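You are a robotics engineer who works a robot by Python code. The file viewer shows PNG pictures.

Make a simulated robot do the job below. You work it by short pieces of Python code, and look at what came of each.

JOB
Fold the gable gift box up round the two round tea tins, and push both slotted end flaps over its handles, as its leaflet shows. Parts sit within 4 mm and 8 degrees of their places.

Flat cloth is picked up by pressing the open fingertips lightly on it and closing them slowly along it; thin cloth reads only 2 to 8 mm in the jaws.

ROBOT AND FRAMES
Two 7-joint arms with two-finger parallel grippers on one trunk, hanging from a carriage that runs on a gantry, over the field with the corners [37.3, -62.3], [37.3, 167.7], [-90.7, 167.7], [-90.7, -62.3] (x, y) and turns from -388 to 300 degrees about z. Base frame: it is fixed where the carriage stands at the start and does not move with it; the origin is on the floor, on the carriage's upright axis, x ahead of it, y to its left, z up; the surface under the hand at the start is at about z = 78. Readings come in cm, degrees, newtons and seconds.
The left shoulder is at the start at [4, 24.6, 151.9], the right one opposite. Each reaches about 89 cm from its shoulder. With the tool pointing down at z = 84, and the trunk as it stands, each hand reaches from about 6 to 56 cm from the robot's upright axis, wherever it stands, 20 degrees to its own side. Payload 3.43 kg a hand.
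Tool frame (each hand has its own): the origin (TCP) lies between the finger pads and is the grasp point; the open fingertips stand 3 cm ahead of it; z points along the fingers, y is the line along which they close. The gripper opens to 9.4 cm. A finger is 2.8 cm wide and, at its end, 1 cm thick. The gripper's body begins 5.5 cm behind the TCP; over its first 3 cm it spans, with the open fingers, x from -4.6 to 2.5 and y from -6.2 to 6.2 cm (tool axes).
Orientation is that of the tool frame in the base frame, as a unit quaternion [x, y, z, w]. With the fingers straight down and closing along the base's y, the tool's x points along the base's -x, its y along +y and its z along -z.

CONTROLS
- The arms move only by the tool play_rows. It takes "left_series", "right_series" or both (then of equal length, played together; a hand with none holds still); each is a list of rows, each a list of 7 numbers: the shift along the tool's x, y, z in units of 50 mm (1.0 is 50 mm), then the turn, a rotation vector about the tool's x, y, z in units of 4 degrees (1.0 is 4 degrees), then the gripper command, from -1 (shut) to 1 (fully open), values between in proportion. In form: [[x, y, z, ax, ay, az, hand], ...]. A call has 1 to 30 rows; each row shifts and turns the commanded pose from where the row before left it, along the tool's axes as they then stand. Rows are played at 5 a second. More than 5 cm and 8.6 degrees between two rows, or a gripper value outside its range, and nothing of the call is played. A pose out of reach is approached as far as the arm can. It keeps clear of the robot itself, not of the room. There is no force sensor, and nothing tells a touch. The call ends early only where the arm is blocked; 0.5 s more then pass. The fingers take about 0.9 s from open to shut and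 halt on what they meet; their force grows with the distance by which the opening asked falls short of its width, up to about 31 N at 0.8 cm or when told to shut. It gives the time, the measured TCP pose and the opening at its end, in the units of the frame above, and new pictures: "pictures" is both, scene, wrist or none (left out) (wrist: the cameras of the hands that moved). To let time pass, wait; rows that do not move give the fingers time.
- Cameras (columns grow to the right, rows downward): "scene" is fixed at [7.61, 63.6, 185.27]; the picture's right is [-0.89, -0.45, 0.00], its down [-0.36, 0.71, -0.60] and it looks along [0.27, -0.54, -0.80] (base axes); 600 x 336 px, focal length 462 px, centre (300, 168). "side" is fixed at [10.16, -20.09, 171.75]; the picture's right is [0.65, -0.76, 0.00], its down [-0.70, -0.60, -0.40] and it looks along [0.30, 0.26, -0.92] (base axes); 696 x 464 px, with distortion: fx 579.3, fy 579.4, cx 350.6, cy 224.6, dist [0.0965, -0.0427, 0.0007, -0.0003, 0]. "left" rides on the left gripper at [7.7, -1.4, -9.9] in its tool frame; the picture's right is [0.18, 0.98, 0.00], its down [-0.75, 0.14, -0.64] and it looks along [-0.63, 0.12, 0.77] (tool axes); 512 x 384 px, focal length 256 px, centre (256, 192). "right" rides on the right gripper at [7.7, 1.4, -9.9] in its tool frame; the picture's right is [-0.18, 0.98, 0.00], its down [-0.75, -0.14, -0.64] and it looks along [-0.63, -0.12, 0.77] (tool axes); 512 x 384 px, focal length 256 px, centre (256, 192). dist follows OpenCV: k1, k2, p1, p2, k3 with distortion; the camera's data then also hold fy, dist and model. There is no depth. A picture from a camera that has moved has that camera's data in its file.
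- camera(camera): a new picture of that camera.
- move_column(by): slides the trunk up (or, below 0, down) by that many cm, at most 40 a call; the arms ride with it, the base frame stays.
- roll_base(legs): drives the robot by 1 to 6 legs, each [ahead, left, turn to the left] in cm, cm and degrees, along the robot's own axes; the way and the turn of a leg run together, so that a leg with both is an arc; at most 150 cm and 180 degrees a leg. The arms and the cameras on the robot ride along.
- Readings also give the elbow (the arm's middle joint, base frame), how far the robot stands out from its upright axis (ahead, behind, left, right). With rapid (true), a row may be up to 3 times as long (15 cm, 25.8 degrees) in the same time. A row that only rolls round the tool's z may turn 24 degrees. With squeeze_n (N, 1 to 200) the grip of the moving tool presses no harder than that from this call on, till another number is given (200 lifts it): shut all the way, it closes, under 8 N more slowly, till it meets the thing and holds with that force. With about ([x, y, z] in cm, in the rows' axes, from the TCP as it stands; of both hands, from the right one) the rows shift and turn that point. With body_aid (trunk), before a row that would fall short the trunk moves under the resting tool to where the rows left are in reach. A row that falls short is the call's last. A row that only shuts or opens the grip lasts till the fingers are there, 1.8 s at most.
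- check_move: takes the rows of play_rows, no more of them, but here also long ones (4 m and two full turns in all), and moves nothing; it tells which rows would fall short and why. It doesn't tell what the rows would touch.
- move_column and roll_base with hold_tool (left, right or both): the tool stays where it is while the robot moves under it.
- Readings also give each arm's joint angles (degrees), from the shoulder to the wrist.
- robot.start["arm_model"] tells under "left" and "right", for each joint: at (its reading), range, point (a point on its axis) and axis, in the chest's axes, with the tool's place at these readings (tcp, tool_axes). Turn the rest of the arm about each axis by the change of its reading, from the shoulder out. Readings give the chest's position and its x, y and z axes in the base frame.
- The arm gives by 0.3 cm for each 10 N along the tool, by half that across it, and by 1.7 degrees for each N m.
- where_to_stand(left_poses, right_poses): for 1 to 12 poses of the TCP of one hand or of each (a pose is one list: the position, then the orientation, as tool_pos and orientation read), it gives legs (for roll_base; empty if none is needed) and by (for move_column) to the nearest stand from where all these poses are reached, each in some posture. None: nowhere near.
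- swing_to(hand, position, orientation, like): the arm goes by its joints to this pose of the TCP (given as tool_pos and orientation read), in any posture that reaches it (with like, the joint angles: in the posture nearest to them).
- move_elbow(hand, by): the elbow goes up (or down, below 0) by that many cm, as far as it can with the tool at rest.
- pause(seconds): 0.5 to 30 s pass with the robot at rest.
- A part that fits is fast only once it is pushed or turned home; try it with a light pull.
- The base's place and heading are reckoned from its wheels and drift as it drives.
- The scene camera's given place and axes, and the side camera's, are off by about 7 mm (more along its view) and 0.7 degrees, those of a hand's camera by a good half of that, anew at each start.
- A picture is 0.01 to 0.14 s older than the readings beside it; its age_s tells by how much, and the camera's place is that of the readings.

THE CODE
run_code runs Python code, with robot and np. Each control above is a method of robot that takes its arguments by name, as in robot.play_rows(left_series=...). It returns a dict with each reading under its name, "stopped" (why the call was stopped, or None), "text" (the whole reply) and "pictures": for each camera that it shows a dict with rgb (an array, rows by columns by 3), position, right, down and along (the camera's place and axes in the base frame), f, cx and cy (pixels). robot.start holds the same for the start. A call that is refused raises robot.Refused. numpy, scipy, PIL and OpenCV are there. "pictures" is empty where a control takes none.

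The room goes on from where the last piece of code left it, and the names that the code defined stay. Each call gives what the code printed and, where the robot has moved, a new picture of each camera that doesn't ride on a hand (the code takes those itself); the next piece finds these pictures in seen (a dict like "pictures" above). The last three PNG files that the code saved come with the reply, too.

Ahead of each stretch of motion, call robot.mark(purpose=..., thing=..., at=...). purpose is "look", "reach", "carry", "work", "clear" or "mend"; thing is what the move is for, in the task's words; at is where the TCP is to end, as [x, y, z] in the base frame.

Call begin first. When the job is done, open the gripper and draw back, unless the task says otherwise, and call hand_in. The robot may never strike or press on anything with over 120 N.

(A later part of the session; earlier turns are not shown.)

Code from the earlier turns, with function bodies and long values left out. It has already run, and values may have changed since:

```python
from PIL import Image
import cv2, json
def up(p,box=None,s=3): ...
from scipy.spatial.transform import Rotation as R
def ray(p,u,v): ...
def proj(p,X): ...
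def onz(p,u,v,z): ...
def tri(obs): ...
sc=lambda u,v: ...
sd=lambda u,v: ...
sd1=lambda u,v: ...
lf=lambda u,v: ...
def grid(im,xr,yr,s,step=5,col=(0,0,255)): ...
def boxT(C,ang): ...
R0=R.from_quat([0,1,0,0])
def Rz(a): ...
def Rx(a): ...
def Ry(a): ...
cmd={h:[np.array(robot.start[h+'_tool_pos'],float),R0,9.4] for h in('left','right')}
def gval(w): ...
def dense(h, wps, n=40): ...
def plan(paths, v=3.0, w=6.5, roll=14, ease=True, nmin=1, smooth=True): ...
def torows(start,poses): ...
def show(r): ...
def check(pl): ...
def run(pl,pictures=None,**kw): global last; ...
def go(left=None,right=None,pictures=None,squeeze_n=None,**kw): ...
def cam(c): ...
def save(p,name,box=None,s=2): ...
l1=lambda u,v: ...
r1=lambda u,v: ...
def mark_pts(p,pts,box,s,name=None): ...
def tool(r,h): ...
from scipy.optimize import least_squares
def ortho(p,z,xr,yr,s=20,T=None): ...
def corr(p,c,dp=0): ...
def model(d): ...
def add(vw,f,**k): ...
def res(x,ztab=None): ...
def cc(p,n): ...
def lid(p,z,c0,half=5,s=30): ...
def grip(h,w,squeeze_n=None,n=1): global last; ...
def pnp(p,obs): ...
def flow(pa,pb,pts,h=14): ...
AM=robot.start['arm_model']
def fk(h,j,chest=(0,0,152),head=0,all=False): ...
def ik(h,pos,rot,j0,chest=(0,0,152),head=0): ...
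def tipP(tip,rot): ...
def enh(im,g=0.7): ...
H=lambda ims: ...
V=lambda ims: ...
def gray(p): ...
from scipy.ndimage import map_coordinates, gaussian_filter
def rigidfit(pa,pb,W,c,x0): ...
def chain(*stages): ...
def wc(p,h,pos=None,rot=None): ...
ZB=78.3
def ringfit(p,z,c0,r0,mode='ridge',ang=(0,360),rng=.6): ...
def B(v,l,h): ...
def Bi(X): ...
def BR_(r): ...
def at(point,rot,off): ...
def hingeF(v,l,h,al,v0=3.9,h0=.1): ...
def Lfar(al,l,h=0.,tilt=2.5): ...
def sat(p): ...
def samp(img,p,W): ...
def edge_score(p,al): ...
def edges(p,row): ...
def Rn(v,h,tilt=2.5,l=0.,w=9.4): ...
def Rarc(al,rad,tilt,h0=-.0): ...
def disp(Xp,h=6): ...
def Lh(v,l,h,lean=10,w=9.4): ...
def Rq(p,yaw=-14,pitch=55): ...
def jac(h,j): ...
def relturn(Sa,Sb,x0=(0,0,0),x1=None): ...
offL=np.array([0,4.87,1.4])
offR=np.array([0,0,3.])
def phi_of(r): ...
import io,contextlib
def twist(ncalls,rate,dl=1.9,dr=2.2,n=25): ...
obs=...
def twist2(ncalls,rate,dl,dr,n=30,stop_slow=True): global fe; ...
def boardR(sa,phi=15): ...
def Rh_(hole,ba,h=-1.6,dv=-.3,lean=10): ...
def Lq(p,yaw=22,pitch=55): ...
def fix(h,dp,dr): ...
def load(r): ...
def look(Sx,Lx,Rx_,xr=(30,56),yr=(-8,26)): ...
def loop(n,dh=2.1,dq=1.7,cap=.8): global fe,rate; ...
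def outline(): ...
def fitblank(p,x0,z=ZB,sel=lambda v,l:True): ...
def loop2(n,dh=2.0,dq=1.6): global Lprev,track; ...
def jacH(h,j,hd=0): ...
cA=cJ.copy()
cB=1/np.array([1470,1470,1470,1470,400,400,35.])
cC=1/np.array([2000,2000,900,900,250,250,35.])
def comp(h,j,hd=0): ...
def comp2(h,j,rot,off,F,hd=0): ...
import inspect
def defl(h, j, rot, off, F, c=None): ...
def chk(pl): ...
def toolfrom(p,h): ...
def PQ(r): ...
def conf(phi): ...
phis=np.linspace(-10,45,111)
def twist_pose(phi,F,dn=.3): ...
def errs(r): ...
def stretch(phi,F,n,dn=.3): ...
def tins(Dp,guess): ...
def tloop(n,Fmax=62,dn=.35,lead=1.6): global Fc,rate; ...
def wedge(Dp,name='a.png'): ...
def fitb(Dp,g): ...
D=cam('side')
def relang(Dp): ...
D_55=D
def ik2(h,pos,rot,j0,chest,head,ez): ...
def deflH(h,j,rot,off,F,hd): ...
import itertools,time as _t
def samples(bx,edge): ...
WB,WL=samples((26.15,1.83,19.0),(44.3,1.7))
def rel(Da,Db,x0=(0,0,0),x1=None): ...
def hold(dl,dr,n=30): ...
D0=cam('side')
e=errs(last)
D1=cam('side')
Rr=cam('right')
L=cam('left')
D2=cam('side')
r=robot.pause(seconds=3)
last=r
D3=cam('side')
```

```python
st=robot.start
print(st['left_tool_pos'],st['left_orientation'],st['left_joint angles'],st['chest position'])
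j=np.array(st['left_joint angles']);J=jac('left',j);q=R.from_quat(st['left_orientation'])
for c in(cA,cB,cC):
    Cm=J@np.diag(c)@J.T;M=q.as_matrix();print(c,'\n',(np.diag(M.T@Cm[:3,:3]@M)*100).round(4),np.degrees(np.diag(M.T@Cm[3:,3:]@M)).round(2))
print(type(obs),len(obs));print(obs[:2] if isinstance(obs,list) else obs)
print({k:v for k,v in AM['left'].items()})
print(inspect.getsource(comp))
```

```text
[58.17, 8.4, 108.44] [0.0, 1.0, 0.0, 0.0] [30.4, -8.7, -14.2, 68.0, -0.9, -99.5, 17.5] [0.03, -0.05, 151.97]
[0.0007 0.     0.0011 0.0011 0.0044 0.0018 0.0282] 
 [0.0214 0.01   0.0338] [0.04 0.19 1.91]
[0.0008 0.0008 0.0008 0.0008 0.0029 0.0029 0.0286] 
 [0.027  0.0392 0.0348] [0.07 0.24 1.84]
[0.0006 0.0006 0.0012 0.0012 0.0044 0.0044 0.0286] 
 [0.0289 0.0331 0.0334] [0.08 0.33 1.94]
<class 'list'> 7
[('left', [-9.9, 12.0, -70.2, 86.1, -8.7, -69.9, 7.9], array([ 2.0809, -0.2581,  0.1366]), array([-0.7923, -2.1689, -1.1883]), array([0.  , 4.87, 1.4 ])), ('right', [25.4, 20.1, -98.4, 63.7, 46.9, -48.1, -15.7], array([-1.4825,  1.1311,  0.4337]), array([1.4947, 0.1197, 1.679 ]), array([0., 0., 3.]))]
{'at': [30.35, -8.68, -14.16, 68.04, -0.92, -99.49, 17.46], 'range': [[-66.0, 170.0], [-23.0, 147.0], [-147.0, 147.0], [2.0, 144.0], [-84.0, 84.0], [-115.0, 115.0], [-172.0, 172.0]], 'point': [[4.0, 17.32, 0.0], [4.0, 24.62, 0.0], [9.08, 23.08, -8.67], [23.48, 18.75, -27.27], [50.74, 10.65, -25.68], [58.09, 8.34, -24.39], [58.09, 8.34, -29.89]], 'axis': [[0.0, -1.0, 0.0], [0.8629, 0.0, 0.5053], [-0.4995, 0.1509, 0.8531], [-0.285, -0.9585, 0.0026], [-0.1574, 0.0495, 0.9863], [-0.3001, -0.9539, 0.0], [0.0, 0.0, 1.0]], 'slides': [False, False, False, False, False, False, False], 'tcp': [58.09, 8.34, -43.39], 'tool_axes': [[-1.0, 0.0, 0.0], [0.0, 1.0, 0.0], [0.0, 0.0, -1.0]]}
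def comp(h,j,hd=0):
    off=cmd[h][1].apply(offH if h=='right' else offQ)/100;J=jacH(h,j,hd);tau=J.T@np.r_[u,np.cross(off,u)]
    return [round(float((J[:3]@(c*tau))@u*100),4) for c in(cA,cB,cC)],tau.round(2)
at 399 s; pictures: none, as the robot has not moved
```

```python
from scipy.optimize import minimize
def hp(g,s1=.8,s2=4): g=gaussian_filter(g,s1);return g-gaussian_filter(g,s2)
def align(ref,tg,W,c,starts):
    ga,gb=hp(gray(ref)),hp(gray(tg));uv=proj(ref,W)-.5;A=map_coordinates(ga,[uv[:,1],uv[:,0]],order=1)
    gb2=hp(gray(tg),2,8);A2=map_coordinates(hp(gray(ref),2,8),[uv[:,1],uv[:,0]],order=1)
    def smp(g,x):
        uv=proj(tg,Rz(x[2]).apply(W-c)+c+[x[0],x[1],0])-.5;return map_coordinates(g,[uv[:,1],uv[:,0]],order=1)
    def nc(a,b): return -(a@b)/np.sqrt((a@a)*(b@b)+1e-9)
    sc=sorted([(nc(A2,smp(gb2,x)),tuple(x)) for x in starts]);x=np.array(sc[0][1],float)
    x=minimize(lambda x:nc(A2,smp(gb2,x)),x,method='Nelder-Mead',options=dict(initial_simplex=x+np.r_[np.zeros((1,3)),np.eye(3)*.5],xatol=.02,fatol=1e-4)).x
    s=minimize(lambda x:nc(A,smp(gb,x)),x,method='Nelder-Mead',options=dict(initial_simplex=x+np.r_[np.zeros((1,3)),np.eye(3)*.1],xatol=.003,fatol=1e-5))
    return s.x,-s.fun
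ref=cc(D_55,'side');Bref=(26.15,1.83,19.0)
ss,uu=np.meshgrid(np.arange(-11,17,.35),np.arange(.5,12,.35))
WLo=np.array([44.3,0,78.4])+Rz(1.7).apply(np.c_[uu.ravel()*.5,ss.ravel(),uu.ravel()*.866])
G=boxT(Bref[:2],Bref[2])(np.array([19.2,-2.5,0.]))
def state(Dp,s0=None,b0=None):
    tg=cc(Dp,'side')
    st_=[(a,b,c) for a in np.arange(-3,8,1.) for b in np.arange(-4,8,1.) for c in(-6,-3,0,3)] if s0 is None else [s0]
    xs,es=align(ref,tg,WLo[::3] if s0 is None else WLo,G,st_)
    xb,eb=align(ref,tg,WB,G,[(xs[0],xs[1],c) for c in np.arange(-12,14,1.5)] if b0 is None else [b0])
    d=Rz(-xs[2]-1.7).apply([xb[0]-xs[0],xb[1]-xs[1],0])
    return xs,xb,(round(d[0],3),round(d[1],3),round(17.3+xb[2]-xs[2],2),round(es,2),round(eb,2))
t0=_t.time()
for n in ['S27','S28','S29','S30','S31','S32','S33','S34','S35','S36','S37','S38','D_55','D0','D3']:
    Dp=globals()[n]
    if Dp['rgb'].shape[1]!=696: continue
    xs,xb,o=state(Dp);print(n,xs.round(2),xb.round(2),o,round(_t.time()-t0))
```

```text
S27 [-0.95  2.05  0.54] [-0.14  2.26  6.95] (np.float64(0.815), np.float64(0.18), np.float64(23.71), np.float64(0.95), np.float64(0.88)) 1
S28 [0.58 1.93 1.57] [0.87 2.16 3.74] (np.float64(0.302), np.float64(0.216), np.float64(19.47), np.float64(0.97), np.float64(0.93)) 1
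S29 [1.15 1.74 2.82] [1.22 2.08 2.68] (np.float64(0.095), np.float64(0.34), np.float64(17.16), np.float64(0.95), np.float64(0.92)) 2
S30 [1.1  1.89 2.93] [1.13 2.27 2.93] (np.float64(0.059), np.float64(0.375), np.float64(17.3), np.float64(0.97), np.float64(0.94)) 2
S31 [1.11 1.96 2.67] [1.15 2.36 3.16] (np.float64(0.072), np.float64(0.397), np.float64(17.79), np.float64(0.98), np.float64(0.94)) 3
S32 [0.94 2.17 2.24] [1.06 2.6  3.49] (np.float64(0.148), np.float64(0.416), np.float64(18.55), np.float64(0.88), np.float64(0.8)) 3
S33 [0.93 2.1  1.43] [1.18 2.51 3.58] (np.float64(0.272), np.float64(0.39), np.float64(19.45), np.float64(0.88), np.float64(0.82)) 4
S34 [ 0.34  1.81 -3.49] [0.47 2.16 5.19] (np.float64(0.123), np.float64(0.353), np.float64(25.98), np.float64(0.87), np.float64(0.84)) 4
S35 [ 0.31  1.73 -4.35] [0.44 1.85 4.42] (np.float64(0.119), np.float64(0.122), np.float64(26.07), np.float64(0.87), np.float64(0.82)) 5
S36 [ 0.55  1.59 -4.24] [0.66 1.64 3.37] (np.float64(0.104), np.float64(0.052), np.float64(24.91), np.float64(0.92), np.float64(0.84)) 5
S37 [ 0.1   0.36 -4.18] [0.24 0.36 4.66] (np.float64(0.135), np.float64(0.009), np.float64(26.14), np.float64(0.89), np.float64(0.85)) 6
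S38 [-0.57 -0.43 -2.9 ] [-0.44 -0.46  5.49] (np.float64(0.132), np.float64(-0.029), np.float64(25.69), np.float64(0.92), np.float64(0.9)) 7
D_55 [0. 0. 0.] [0. 0. 0.] (np.float64(0.0), np.float64(0.0), np.float64(17.3), np.float64(1.0), np.float64(1.0)) 7
D0 [0.04 0.02 0.03] [0.03 0.04 0.03] (np.float64(-0.005), np.float64(0.016), np.float64(17.3), np.float64(0.99), np.float64(0.99)) 8
D3 [-0.19  0.19 -0.05] [-0.06  0.22  0.73] (np.float64(0.125), np.float64(0.02), np.float64(18.08), np.float64(0.98), np.float64(0.98)) 8
at 399 s; pictures: none, as the robot has not moved
```

```python
OB=[(h,np.array(j),np.array(e),np.array(w),np.array(o)) for h,j,e,w,o in obs]
print([(o[0],o[1].round(0).tolist(),o[2].round(2).tolist()) for o in OB])
NEW=[('left',[-10.8,3.5,-53.,103.4,-5.4,-97.9,-13.8],[1.69,-.67,.76],[-1.2,-2.4,-1.5],offL),
     ('right',[23.4,19.8,-61.7,77.2,45.,-54.9,-47.5],[-1.74,1.08,.21],[.8,1.5,2.0],[-1.4,0,3]),
     ('right',[50,30,-98,82,10,-69,12],[-1.78,1.10,.15],None,[-1.4,0,3])]
uu_=np.array([38.2,-14.1,0]);uu_/=np.linalg.norm(uu_)
pre_=[(jacH(h,j),fk(h,j)[1].apply(o)/100,np.array(e),None if w is None else np.array(w)) for h,j,e,w,o in OB+NEW]
Js=jac('left',st['left_joint angles'])
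def resid(x):
    c=np.r_[np.exp(x[:6]),.028];out=[];k=7;Fm=x[6]
    for i,(J,o,e,w) in enumerate(pre_):
        if i<len(OB): F=x[k:k+3];k+=3
        else: F=Fm*uu_*(1 if i==len(OB) else -1)+[0,0,x[k]];k+=1
        d=J@(c*(J.T@np.r_[F,np.cross(o,F)]));wt=.5 if i<len(OB) else 1
        out+=list(wt*(d[:3]*100-e)/.12)
        if w is not None:
            ax=J[3:,6];dw=np.degrees(d[3:])-w;dw=dw-ax*(dw@ax)*.8;out+=list(wt*dw/.3)
    Cm=Js@np.diag(c)@Js.T*100
    out+=[(Cm[2,2]-.03)/.003,((Cm[0,0]+Cm[1,1])/2-.015)/.004];out+=list((x[:6]-np.log([.0006,.0006,.001,.001,.003,.003]))/1.5)
    return np.array(out)
x0=np.r_[np.log([.0006,.0003,.001,.001,.003,.002]),60,np.concatenate([[35,-10,0] if o[0]=='left' else [-35,10,10] for o in OB]),0,20,20]
s=least_squares(resid,x0);cF=np.r_[np.exp(s.x[:6]),.028];print(cF*1e3,s.x[6:].round(0),s.cost,s.fun.round(1))
print(np.diag(Js@np.diag(cF)@Js.T*100)[:3])
```

```text
[('left', [-10.0, 12.0, -70.0, 86.0, -9.0, -70.0, 8.0], [2.08, -0.26, 0.14]), ('right', [25.0, 20.0, -98.0, 64.0, 47.0, -48.0, -16.0], [-1.48, 1.13, 0.43]), ('left', [-9.0, 6.0, -71.0, 80.0, -4.0, -70.0, 12.0], [1.57, -0.45, 0.09]), ('right', [23.0, 21.0, -102.0, 67.0, 56.0, -51.0, -21.0], [-1.81, 0.69, 0.26]), ('right', [23.0, -12.0, -2.0, 43.0, -34.0, -62.0, -48.0], [-0.76, 0.26, -0.09]), ('right', [-2.0, 27.0, -72.0, 96.0, -16.0, -69.0, -28.0], [0.85, 0.27, 0.33]), ('left', [12.0, -8.0, -12.0, 57.0, 10.0, -70.0, 32.0], [-0.15, 0.4, -0.03])]
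[ 0.5892  0.0313  0.4349  1.1359  2.9448  1.5431 28.    ] [  81.   54.  -20.  -28. -145.   -3.  158.   42.  -22.  -24. -156.  -21.  171.  -94.  -30.  110.   20.   12.    1.  -15.   38.   25.  -16.   31.
   42.] 85.36098433367415 [ 0.1  0.2  0.1 -0.2  0.3 -0.   0.6  1.1 -0.6 -0.4  0.2 -1.7  0.   0.7  0.4 -0.5  0.2 -0.3  0.5  0.9 -0.4 -0.   0.3 -1.6 -0.4 -0.2  0.2 -0.  -0.4
 -0.1  0.1  0.1 -0.  -0.1  0.4 -0.   0.1  0.1 -0.1 -0.2 -0.1  0.2  1.2  2.8 -0.5 -1.9  0.1 -1.   7.3  0.5 -5.2 -1.8 -1.6 -1.3  4.1  4.4 -3.9  0.7
 -0.7 -0.  -2.  -0.6  0.1 -0.  -0.4]
[0.0191 0.0052 0.0322]
at 399 s; pictures: none, as the robot has not moved
```

```python
ALL=OB+[(h,np.array(j,float),np.array(e),None if w is None else np.array(w),np.array(o)) for h,j,e,w,o in NEW]
grp=[0,0,1,1,None,2,2,3,3,3];sg_=[1,-1,1,-1,0,1,-1,1,-1,-1]
pre2=[(jacH(h,j),fk(h,j)[1],e,w,o) for h,j,e,w,o in ALL]
def resid(x,cart):
    c=np.r_[np.exp(x[:6]),.028];out=[];ka=np.exp(x[6])*cart;FF=x[7:15].reshape(4,2)
    for i,(J,rot,e,w,o) in enumerate(pre2):
        if grp[i] is None: continue
        o=rot.apply(o)/100;F=np.r_[sg_[i]*FF[grp[i]],x[15+i]]
        d=J@(c*(J.T@np.r_[F,np.cross(o,F)]));wt=.6 if i<7 else 1
        d[:3]+=rot.apply(rot.inv().apply(F)*[.5,.5,1]*ka)/100
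        out+=list(wt*(d[:3]*100-e)/.15);out.append((x[15+i]-(0 if sg_[i]>0 else 12))/10)
        if w is not None:
            ax=J[3:,6];dw=np.degrees(d[3:])-w;dw=dw-ax*(dw@ax)*.8;out+=list(wt*dw/.4)
    out.append((np.degrees(np.arctan2(FF[3,1],FF[3,0]))+20.3)/4)
    Cm=Js@np.diag(c)@Js.T*100
    out+=[(Cm[2,2]+ka-.03)/.003,((Cm[0,0]+Cm[1,1])/2+ka/2-.015)/.006];out+=list((x[:7]-np.log([.0006,.0006,.001,.001,.003,.003,.01]))/1.5)
    return np.array(out)
for cart in(0,1):
    x0=np.r_[np.log([.0006,.0003,.001,.001,.003,.002,.01]),35,-10,35,-10,20,10,55,-20,np.zeros(10)]
    s=least_squares(resid,x0,args=(cart,));print(cart,np.exp(s.x[:7])*1e3,s.x[7:].round(0),round(s.cost,1));print(s.fun.round(1))
    if cart==0: cF=np.r_[np.exp(s.x[:6]),.028]
```

```text
0 [ 0.4669  0.0458  1.1858  1.4882  0.6737  2.1128 10.    ] [ 44. -16.  39. -13.  15.   3.  56. -22. -10.  26.  -7.  13.  13.   7.  16.   1.  17.  23.] 72.3
[-0.5 -0.4  0.9 -1.  -0.9  0.9  0.1  1.2  0.3 -2.8  1.4 -0.5  1.1 -0.8  0.3  0.5  1.  -0.7 -0.8  0.5  0.   2.2  0.7 -2.6  0.1 -0.   0.9 -0.3 -0.2
 -0.3 -0.1  0.7 -0.3  0.7 -0.  -0.5 -1.8 -0.2  0.4 -0.7  0.1  0.3  0.   2.5  0.2  0.1 -2.1  0.6 -0.   5.5  0.9 -4.2  0.5 -1.6 -1.6 -1.1  3.1  3.2
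 -3.6  1.1 -0.3  1.1  0.  -0.2 -1.7  0.1  0.3 -1.  -0.2  0. ]
1 [ 0.2578  0.0913  0.4621  0.538   6.6926  2.0252 18.7943] [ 48. -19.  44. -15.  15.  -1.  63. -22.  -3.  30.  -3.  21. 157.   9.  11.  10.  21.  25.] 24.6
[-0.6 -0.9  0.1 -0.3 -0.4  0.9  0.3 -0.4 -0.5 -0.7  1.8 -1.1  1.  -1.4  0.6  0.3  0.2 -0.3 -0.3  0.4  0.2  1.2  0.6 -0.8  0.9 -0.5  0.8 -0.6 -0.4
 -1.  -0.2  0.9 -0.9  0.7 -0.3 -1.  -1.3  0.5 -0.1 -0.6  0.1  0.3 -0.2  0.4 -0.4  1.  -1.4  2.2 -0.4  0.9  1.2 -1.   0.9 -2.1 -0.8 -1.6 -0.7  0.3
 -0.3  1.3  0.2  1.2  0.9 -0.6 -1.3 -0.5 -0.4  0.5 -0.3  0.4]
at 399 s; pictures: none, as the robot has not moved
```

```python
cG=np.r_[np.exp(s.x[:6]),.028];kaG=float(np.exp(s.x[6]))
def defl(h,j,rot,off,F,hd=0):
    J=jacH(h,j,hd);F=np.array(F,float);o=rot.apply(off)/100;tau=J.T@np.r_[F,np.cross(o,F)];d=J@(cG*tau)
    d[:3]+=rot.apply(rot.inv().apply(F)*[.5,.5,1]*kaG)/100
    return d[:3]*100,(d[:3]+np.cross(d[3:],o))*100,np.degrees(d[3:]),tau
u=Rz(-24).apply([1,0,0]);pL_,qL_=tool(last,'left');jl=np.array(last['left_joint angles']);jr=np.array(last['right_joint angles'])
print('now',np.linalg.norm(defl('left',jl,qL_,offL,67*u)[0]),np.linalg.norm(defl('right',jr,cmd['right'][1],offR,-67*u+[0,0,22])[0]))
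t0=_t.time();res_=[]
for cx,cy,cz,hd in itertools.product((-15,-23),(0,-8),(133,126,120),(0,-15,-30)):
    for ez in(cz-34,cz-28):
        j,e,el=ik2('left',pL_,qL_,jl,(cx,cy,cz),hd,ez)
        if e<.2: res_.append((round(float(np.linalg.norm(defl('left',j,qL_,offL,67*u,hd)[0])),2),cx,cy,cz,hd,j.round(0).tolist(),el.round(0).tolist()))
    if _t.time()-t0>60: break
for r_ in sorted(res_,key=lambda x:x[0])[:16]: print(r_)
for cz in(133,126):
  for pitch in(55,40,25):
    for yaw in(-22,0):
      q=Rq([46,-21,81],yaw,pitch);o=[]
      for ez in(cz-33,cz-27,cz-18):
        j,e,el=ik2('right',q[0],q[1],jr,(-14.9,0,cz),0,ez)
        if e<.2: o.append('%.2f (j5 %d, ez %d)'%(np.linalg.norm(defl('right',j,q[1],offR,-67*u+[0,0,22])[0]),j[4],el[2]))
      print(cz,pitch,yaw,o)
```

```text
now 1.7467376260654497 2.098933072219232
(1.27, -15, 0, 126, -30, [-33.0, -20.0, -11.0, 124.0, -69.0, -110.0, 25.0], [-18.0, 16.0, 98.0])
(1.3, -15, 0, 126, -15, [-27.0, -15.0, -23.0, 117.0, -61.0, -112.0, 17.0], [-19.0, 16.0, 96.0])
(1.32, -15, 0, 126, 0, [-21.0, -11.0, -35.0, 111.0, -50.0, -112.0, 7.0], [-20.0, 16.0, 94.0])
(1.38, -15, 0, 133, 0, [-15.0, -13.0, -28.0, 95.0, -81.0, -105.0, 34.0], [-17.0, 15.0, 101.0])
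(1.39, -23, 0, 133, 0, [-5.0, -18.0, -20.0, 85.0, -81.0, -106.0, 29.0], [-19.0, 13.0, 101.0])
(1.39, -23, 0, 126, 0, [-11.0, -16.0, -29.0, 103.0, -44.0, -112.0, -2.0], [-22.0, 14.0, 94.0])
(1.39, -23, 0, 126, -30, [-24.0, -20.0, -4.0, 121.0, -53.0, -111.0, 5.0], [-22.0, 14.0, 96.0])
(1.4, -15, -8, 126, -15, [-36.0, -15.0, -11.0, 128.0, -61.0, -108.0, 4.0], [-23.0, 10.0, 98.0])
(1.4, -23, 0, 126, -15, [-17.0, -16.0, -17.0, 113.0, -48.0, -112.0, 2.0], [-22.0, 15.0, 94.0])
(1.41, -15, -8, 133, 0, [-23.0, -12.0, -16.0, 106.0, -81.0, -105.0, 20.0], [-21.0, 9.0, 102.0])
(1.41, -15, -8, 126, 0, [-30.0, -13.0, -21.0, 121.0, -57.0, -112.0, -3.0], [-25.0, 8.0, 96.0])
(1.43, -15, 0, 133, -15, [-20.0, -12.0, -20.0, 103.0, -81.0, -103.0, 39.0], [-15.0, 17.0, 101.0])
(1.43, -23, 0, 133, -15, [-11.0, -18.0, -8.0, 96.0, -81.0, -106.0, 29.0], [-19.0, 13.0, 101.0])
(1.44, -23, 0, 133, -30, [-18.0, -19.0, 4.0, 106.0, -81.0, -104.0, 30.0], [-18.0, 14.0, 101.0])
(1.45, -23, -8, 133, 0, [-12.0, -18.0, -7.0, 97.0, -81.0, -108.0, 13.0], [-23.0, 6.0, 101.0])
(1.51, -23, -8, 133, -15, [-19.0, -19.0, 4.0, 107.0, -81.0, -105.0, 14.0], [-23.0, 6.0, 102.0])
133 55 -22 ['1.83 (j5 44, ez 100)', '2.17 (j5 38, ez 105)', '2.23 (j5 2, ez 114)']
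133 55 0 ['2.68 (j5 11, ez 100)', '2.81 (j5 17, ez 105)', '2.55 (j5 17, ez 114)']
133 40 -22 ['1.68 (j5 39, ez 100)', '2.18 (j5 2, ez 105)', '2.24 (j5 -32, ez 114)']
133 40 0 ['2.26 (j5 1, ez 100)', '2.73 (j5 -12, ez 105)', '2.65 (j5 -18, ez 114)']
133 25 -22 ['1.65 (j5 27, ez 101)', '2.02 (j5 -37, ez 105)', '2.34 (j5 -54, ez 114)']
133 25 0 ['1.73 (j5 4, ez 100)', '2.43 (j5 -43, ez 105)', '2.65 (j5 -47, ez 114)']
126 55 -22 ['1.72 (j5 50, ez 93)', '2.00 (j5 47, ez 98)', '2.11 (j5 6, ez 107)']
126 55 0 ['2.42 (j5 9, ez 93)', '2.59 (j5 11, ez 99)', '2.48 (j5 10, ez 107)']
126 40 -22 ['1.59 (j5 53, ez 93)', '1.94 (j5 -2, ez 98)', '1.99 (j5 -49, ez 107)']
126 40 0 ['1.95 (j5 0, ez 93)', '2.36 (j5 -24, ez 98)', '2.39 (j5 -31, ez 107)']
126 25 -22 ['1.59 (j5 22, ez 95)', '1.62 (j5 -58, ez 98)', '1.98 (j5 -71, ez 107)']
126 25 0 ['1.56 (j5 4, ez 94)', '1.93 (j5 -62, ez 98)', '2.27 (j5 -62, ez 107)']
at 399 s; pictures: none, as the robot has not moved
```

```python
pR,rR,_=cmd['right'];tip=pR+rR.apply(offR);print(tip)
a=Rq(tip+[-.9,-.6,-.3],-24,55);b=Rq(tip+[-.55,-2.0,-.7],-26,55)
robot.mark(purpose='mend',thing='far handle wedged under the leaflet stand',at=[float(x) for x in b[0]])
r=go(right=[a,b],v=.8)
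r=robot.move_elbow(hand='right',by=-5.);last=r;show(r);print(r['right_elbow'])
Rr=cam('right');L=cam('left');Image.fromarray(H([np.array(up(L,None,1.4)),np.array(up(Rr,None,1.4))])).save('b.png')
print(np.linalg.norm(defl('right',last['right_joint angles'],cmd['right'][1],offR,-67*u+[0,0,22])[0]))
```

```text
[ 45.8698 -19.3553  81.6295]
left [ 3.75 -5.16 80.08] err [ 0.1   0.05 -0.03] rot err [-0.2  0.1 -0.1] w 9.41 j [-10.7, 3.9, -53.2, 103.5, -5.7, -97.3, -13.9]
right [ 42.93 -20.15  82.88] err [-0.1811  0.128   0.2298] rot err [ 0.1 -0.3  0.3] w 0.0 j [22.9, 19.9, -62.7, 76.2, 49.7, -55.2, -48.0]
t 400.7 stopped None chest [-14.91, -0.08, 133.0]
left [ 3.73 -5.38 80.09] err [ 0.08 -0.17 -0.02] rot err [-0.4  0.  -0.2] w 9.41 j [-10.6, 3.8, -53.2, 103.5, -5.8, -97.2, -14.0]
right [ 43.24 -20.32  82.88] err [ 0.1289 -0.042   0.2298] rot err [-0.1 -0.2  0.1] w 0.0 j [13.2, 8.8, -41.5, 75.5, 50.9, -42.4, -68.6]
t 401.7 stopped None chest [-14.83, -0.08, 133.19]
[-0.92, -27.74, 100.84]
1.8182437183822564
at 402 s; pictures: scene, side, b.png
```

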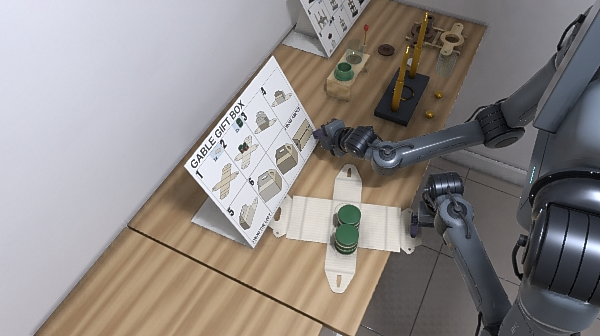

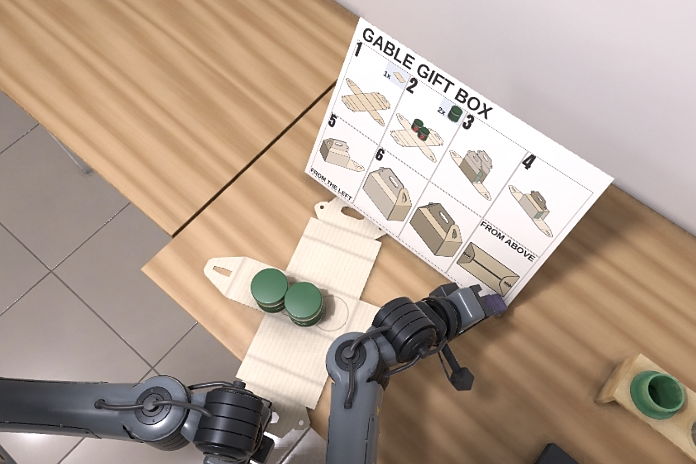

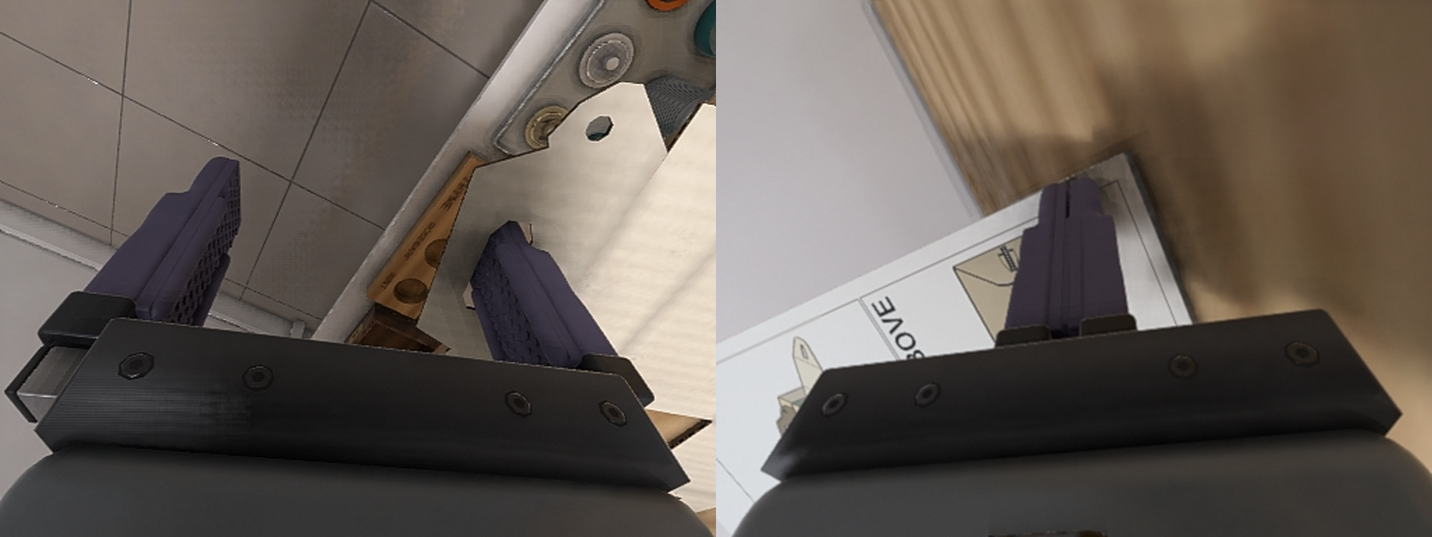

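```python
P0,Q0=PQ(last);K0=np.array([44.2,6.,0]);zP,zQ=P0[2]-.15,80.8;rotH0=cmd['left'][1];rotQ0=cmd['right'][1];P0=P0*[1,1,0];Q0=Q0*[1,1,0]
lens=np.array([np.linalg.norm(conf(f)[2]-conf(f)[0]) for f in phis])
def meas(x=None):
    global D,xs_,xb_
    D=cam('side');xs_,xb_,o=state(D,xs_,xb_);print('   depth %.3f lat %.3f rel %.2f'%o[:3],o[3:]);return o
xs_=np.array([0,0,.5]);xb_=np.array([0,.1,.5]);meas()
r=stretch(1.,50,10,.33);meas()
if not r['stopped']: r=stretch(phi_of(r),62,12,.33);meas()
if not r['stopped']: r=stretch(phi_of(r),68,12,.33);meas()
Rr=cam('right');L=cam('left');Image.fromarray(H([np.array(up(L,None,1.4)),np.array(up(Rr,None,1.4))])).save('b.png')
```

```text
depth 0.153 lat 0.042 rel 18.30 (np.float64(0.98), np.float64(0.92))
t 407.8 phi 0.4 eL [ 1.34 -0.62  0.42] 1.53 eR [-1.15  0.79  0.51] 1.48 P [ 8.4 -3.6 78.1] Q [ 45.6 -21.5  81.2]
   depth 0.051 lat 0.084 rel 18.01 (np.float64(0.99), np.float64(0.92))
t 411.2 phi 0.9 eL [ 1.38 -0.6   0.39] 1.55 eR [-1.14  1.16  0.51] 1.70 P [ 8.1 -3.7 78. ] Q [ 45.7 -21.3  81.1]
   depth 0.046 lat 0.057 rel 17.30 (np.float64(0.98), np.float64(0.91))
t 413.7 phi 1.5 eL [ 1.43 -0.79  0.49] 1.71 eR [-1.38  1.03  0.66] 1.84 P [ 8.1 -3.6 78.1] Q [ 45.7 -21.6  81.3]
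   depth 0.003 lat 0.088 rel 17.28 (np.float64(0.99), np.float64(0.92))
at 414 s; pictures: scene, side, b.png
```

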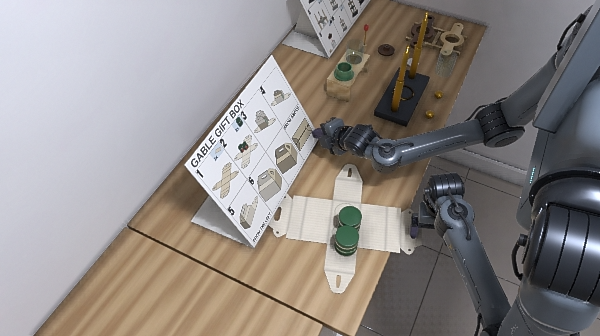

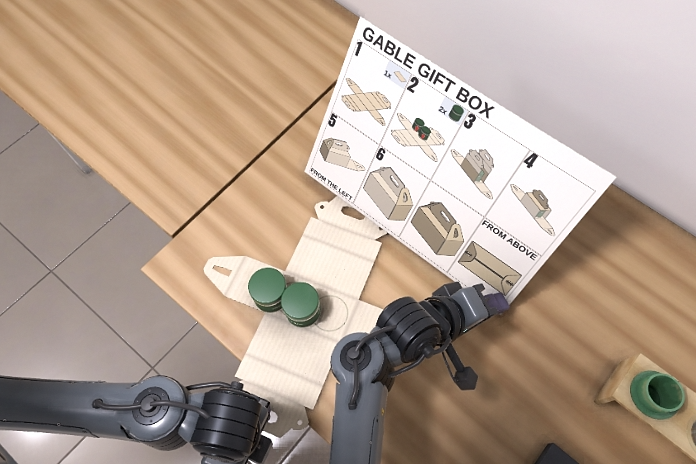

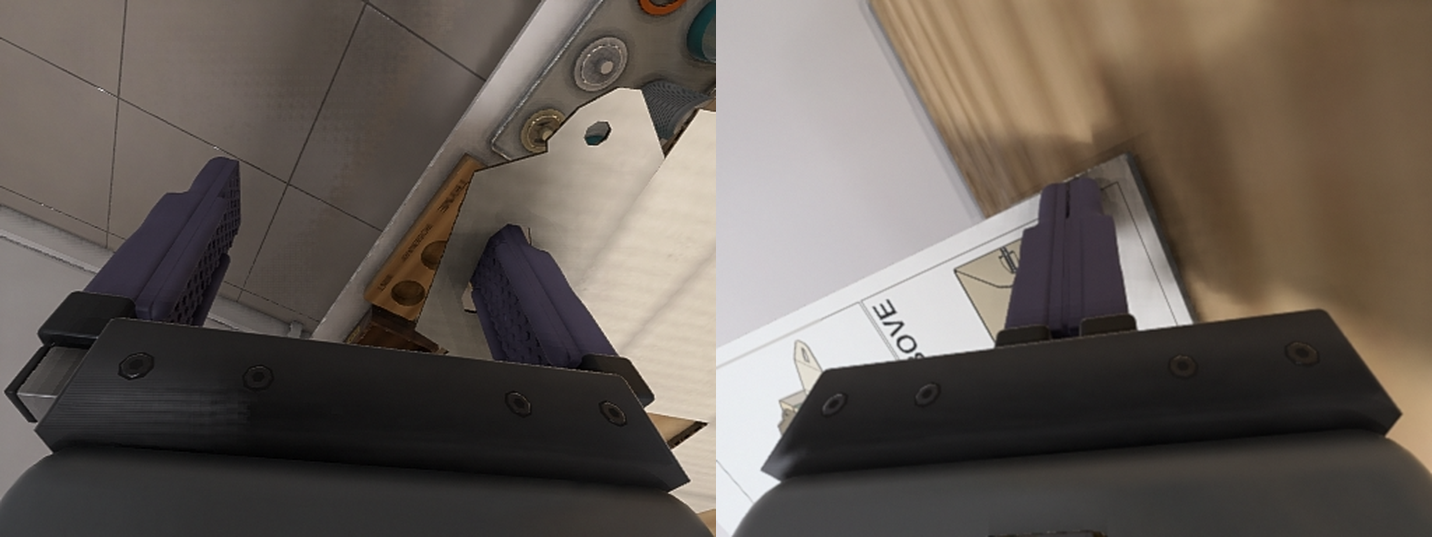

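```python
cmd['right'][0]=cmd['right'][0]+[0,0,.2]
for F in(76,82,86,86):
    r=stretch(phi_of(last),F,14,.33);o=meas()
    em=max(np.linalg.norm(e) for e in errs(r))
    if r['stopped'] or em>2.3 or o[2]<16: break
Rr=cam('right');L=cam('left');Image.fromarray(H([np.array(up(L,None,1.4)),np.array(up(Rr,None,1.4))])).save('b.png')
```

```text
stopped in row 5 (right hand): the arm was blocked; the commanded pose is now the measured one
t 415.0 phi 0.9 eL [0. 0. 0.] 0.00 eR [0. 0. 0.] 0.00 P [ 8.2 -3.6 78.2] Q [ 45.7 -21.3  81.3]
   depth 0.071 lat 0.067 rel 17.34 (np.float64(0.98), np.float64(0.92))
at 416 s; pictures: scene, side, b.png
```

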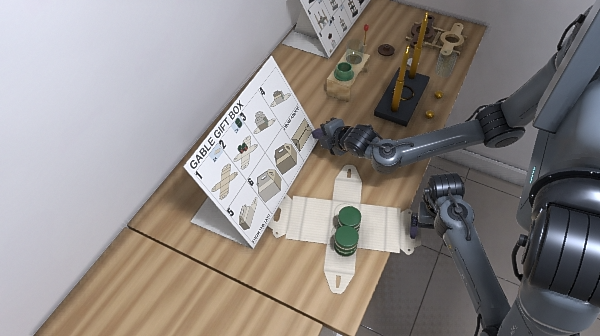

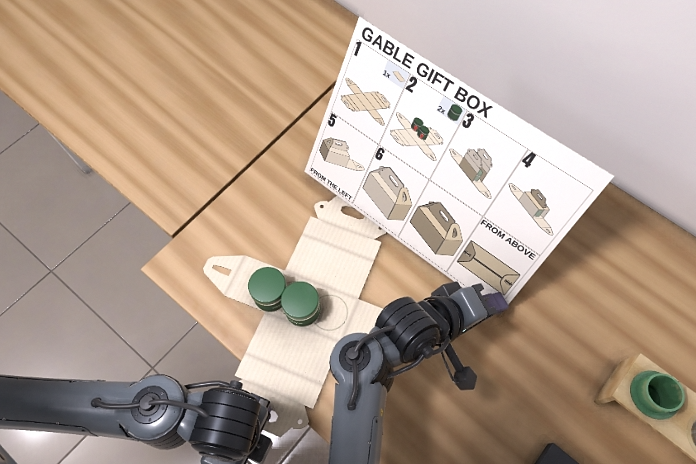

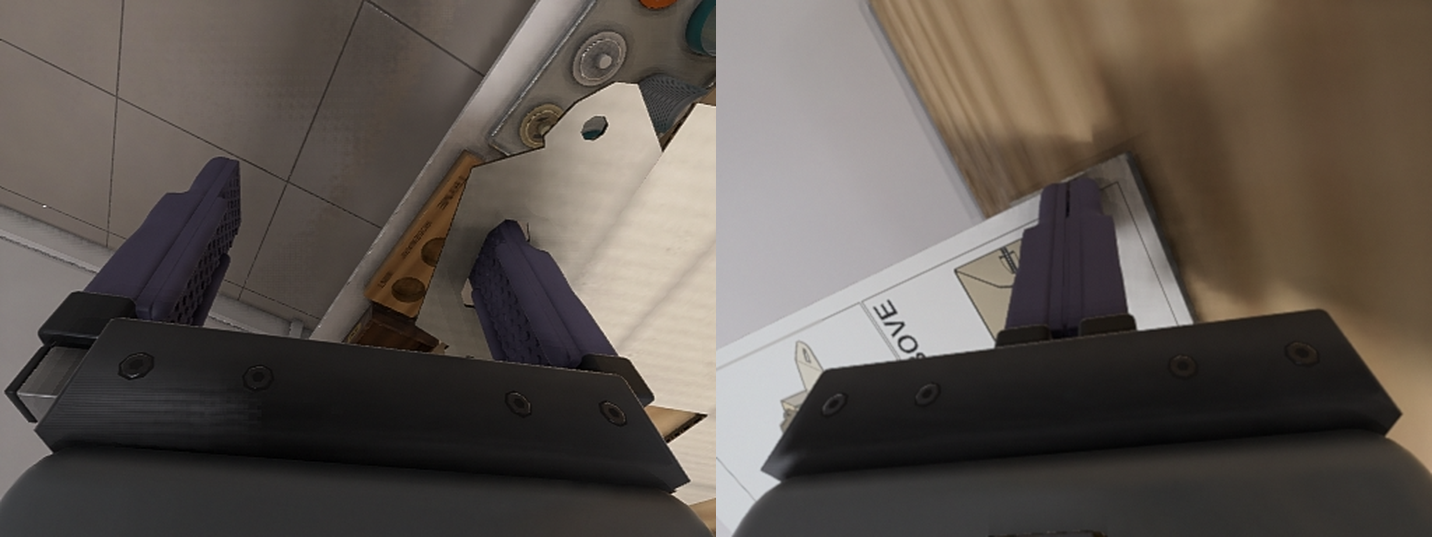

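```python
D=cam('side');d_=cc(D,'side');r=robot.check_move(right_series=[[0,0,0,0,0,0,-1]])
def lidc(d,g,z):
    a=np.asarray(d['rgb'],float);gr=gaussian_filter(a[...,1]-.5*(a[...,0]+a[...,2]),.6);gy=gaussian_filter(gray(d),.5)
    c=np.array(g[:2],float)
    for rng in(.9,.5,.35):
        pts=[]
        for an in np.radians(np.arange(0,360,4)):
            dv=np.array([np.cos(an),np.sin(an)]);rs=2.95+np.linspace(-rng,rng,41);W=np.c_[c+rs[:,None]*dv,np.full(41,z)];uv=proj(d,W)-.5
            v=np.abs(np.gradient(map_coordinates(gy,[uv[:,1],uv[:,0]],order=1)));pts.append(W[np.argmax(v),:2])
        pts=np.array(pts);s=least_squares(lambda x:np.linalg.norm(pts-x[:2],axis=1)-x[2],[*c,2.95],loss='cauchy',f_scale=.04);c=s.x[:2]
    return s.x
TL=lidc(d_,onz(d_,266,287,83.95),83.95);TR=lidc(d_,onz(d_,300,299,83.95),83.95);print(TL,TR)
xr=(8,50);yr=(-45,28);im=grid(ortho(d_,83.95,xr,yr,18),xr,yr,18)
for c in(TL,TR): cv2.circle(im,(int((yr[1]-c[1])*18),int((xr[1]-c[0])*18)),int(c[2]*18),(255,0,0),1)
Image.fromarray(im).save('a.png');S=cam('scene')
Image.fromarray(grid(ortho(cc(S,'scene'),78.2,xr,yr,18),xr,yr,18)).save('b.png')
```

```text
[22.8742  8.3088  2.8986] [24.5229  2.6051  2.9175]
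at 420 s; pictures: scene, side, a.png, b.png
```

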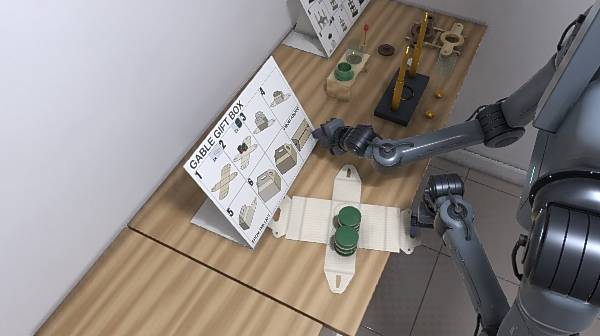

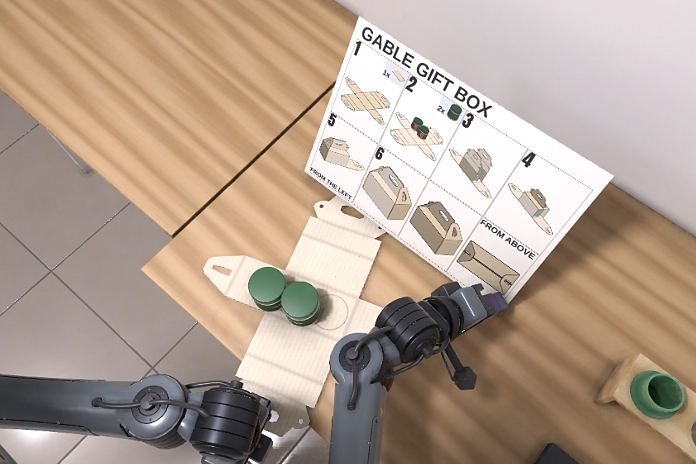

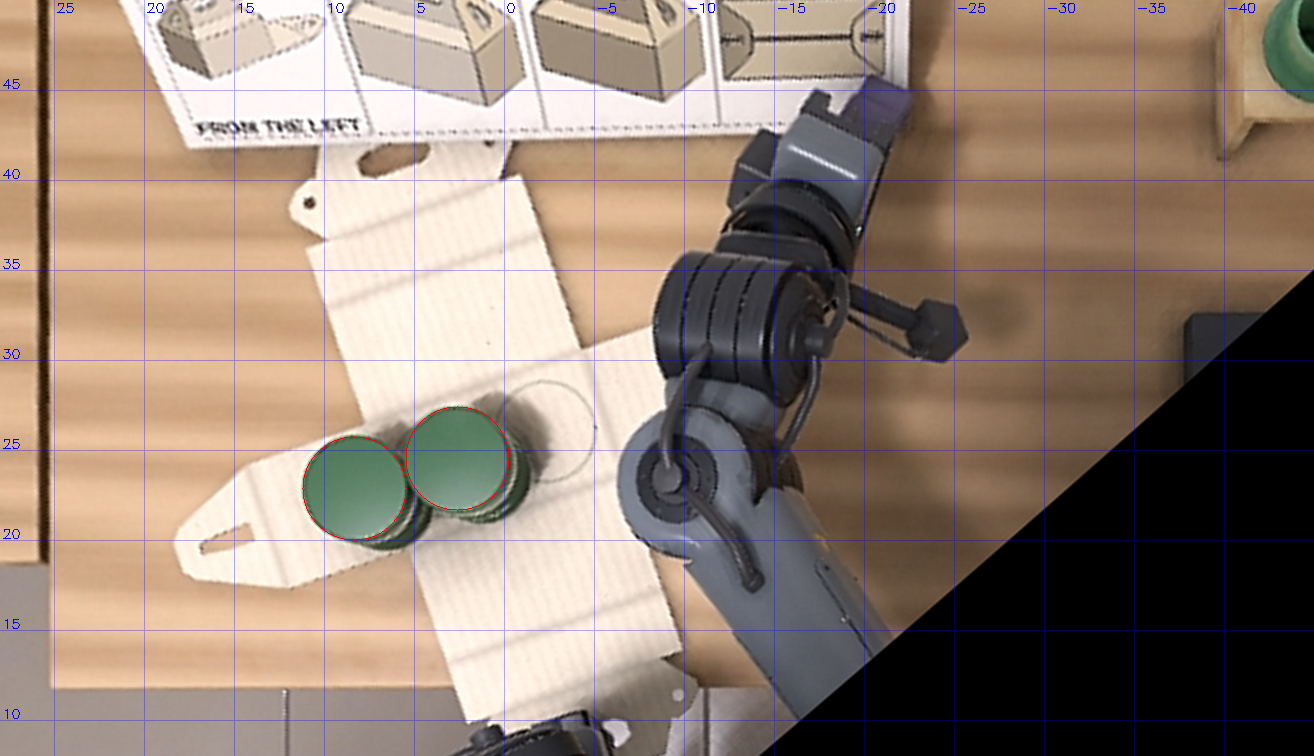

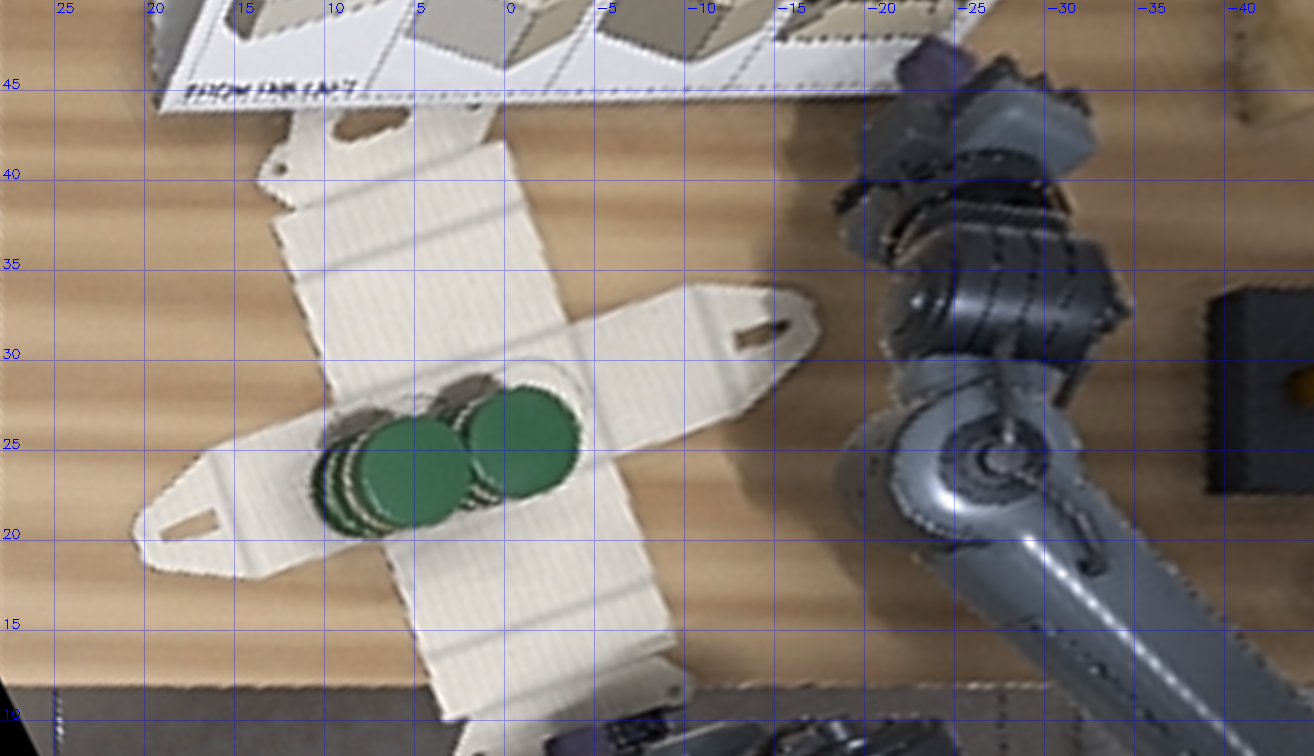

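```python
rT=Rz(17+90)*R0;rP=Rz(90)*R0
pR,rR,_=cmd['right']
def P3(c,z): return np.array([c[0],c[1],z])
PK=[np.array([20.,-24.5]),np.array([20.,-17.])]
pl1=plan({'right':[[pR+rR.apply([0,0,-4]),rR,1],[[30,-9,90],Rq([0,0,0],5,18)[1],7],[P3(TR,88.5),rT,8.2],[P3(TR,83.05),rT,8.2]]},v=2.8);chk(pl1)
sv=list(cmd['right']);cmd['right']=list(pl1['right'][-1])
pl2=plan({'right':[[P3(TL,88.5),rT,8.2],[P3(TL,83.05),rT,8.2]]},v=2.8);cmd['right']=sv
chk({'right':pl1['right']+pl2['right']})
```

```text
17 right hand would fall short: row 15, 16, 17 (row 15: the arm would meet the other arm; short by 0.9 cm and 0.0 degrees; another posture of the arm reaches the last pose; with body_aid the robot looks for a place from which the rows are in reach)
24 right hand would fall short: row 15, 16, 17, 21, 22, 23, 24 (row 15: the arm would meet the other arm; short by 0.9 cm and 0.0 degrees; another posture of the arm reaches the last pose; with body_aid the robot looks for a place from which the rows are in reach)
at 423 s; pictures: scene, side
```

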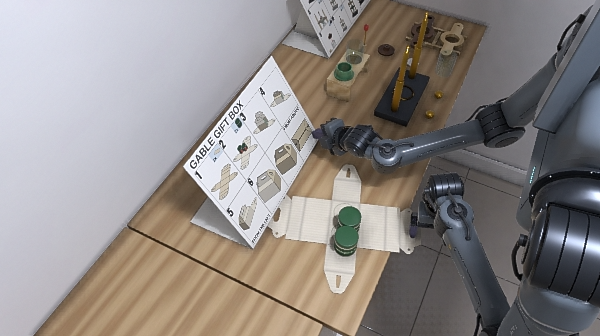

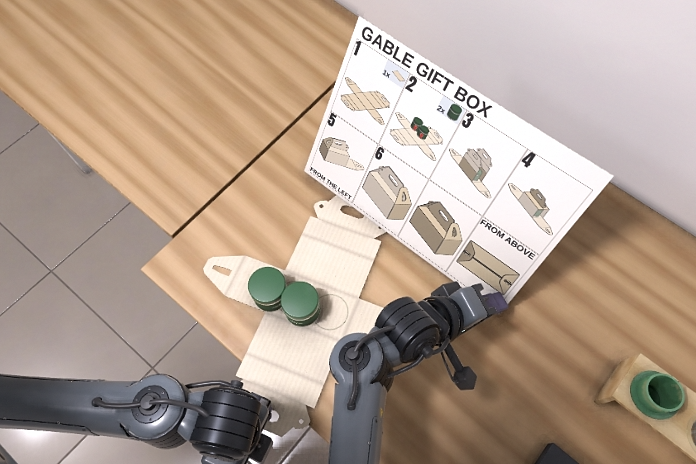

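```python
for tl in(25,35):
    rT=Rz(17)*Rx(tl)*Rz(90)*R0;zax=rT.apply([0,0,1]);print(tl,zax)
    pl1=plan({'right':[[pR+rR.apply([0,0,-4]),rR,1],[[30,-11,89.5],Rx(tl*.6)*Rq([0,0,0],5,18)[1],7],[P3(TR,82.5)-zax*6,rT,8.2],[P3(TR,82.5),rT,8.2]]},v=2.8)
    sv=list(cmd['right']);cmd['right']=list(pl1['right'][-1])
    pl2=plan({'right':[[P3(TL,82.5)-zax*6,rT,8.2],[P3(TL,82.5),rT,8.2],[[20,-17,84],Rx(tl)*Rz(90)*R0,8.2],[[20,-24.5,82.4],None,8.2]]},v=2.8);cmd['right']=sv
    if chk({'right':pl1['right']+pl2['right']}): break
```

```text
25 [-0.1236  0.4042 -0.9063]
36 every row is in reach
at 426 s; pictures: scene, side
```

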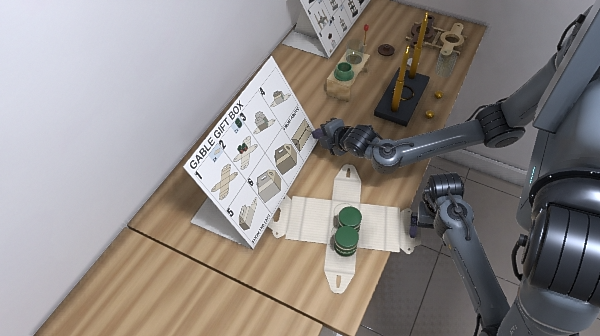

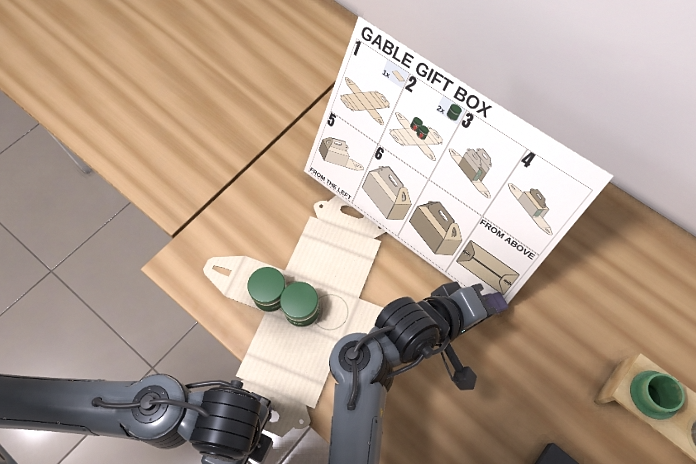

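```python
def sync(h):
    p,q=tool(last,h);cmd[h][0]=p;cmd[h][1]=q
robot.mark(purpose='mend',thing='tea tin that crept off its ring',at=[24.5,2.6,82.5])
r=go(right=[[pR+rR.apply([0,0,-4]),rR,1],[[30,-11,89.5],Rx(tl*.6)*Rq([0,0,0],5,18)[1],7],[P3(TR,82.5)-zax*6,rT,8.2]],v=2.8,pictures='wrist')
Rr=cam('right');D=cam('side');w_=cc(Rr,'right');xr=(16,32);yr=(-6,14)
a=lidc(w_,TR,83.95);b=lidc(w_,TL,83.95);print(a,b)
im=grid(ortho(w_,83.95,xr,yr,40),xr,yr,40,step=1)
for c in(a,b): cv2.circle(im,(int((yr[1]-c[1])*40),int((xr[1]-c[0])*40)),int(c[2]*40),(255,0,0),1)
Image.fromarray(H([im,np.array(up(Rr,None,1.2))])).save('a.png')
```

```text
left [ 3.76 -4.91 79.93] err [ 0.08  0.02 -0.12] rot err [0.5 0.6 1. ] w 9.41 j [-10.5, 4.9, -53.8, 104.2, -5.9, -97.0, -13.3]
right [25.41  0.15 87.8 ] err [ 0.1458 -0.0302 -0.1378] rot err [-0.  -0.2 -0.2] w 8.23 j [48.8, 23.1, -70.6, 90.2, -72.6, -18.0, 35.3]
t 433.1 stopped None chest [-14.8, 0.01, 133.08]
[24.1919  3.2753  2.945 ] [22.7181  8.8385  2.9386]
at 433 s; pictures: scene, side, a.png
```

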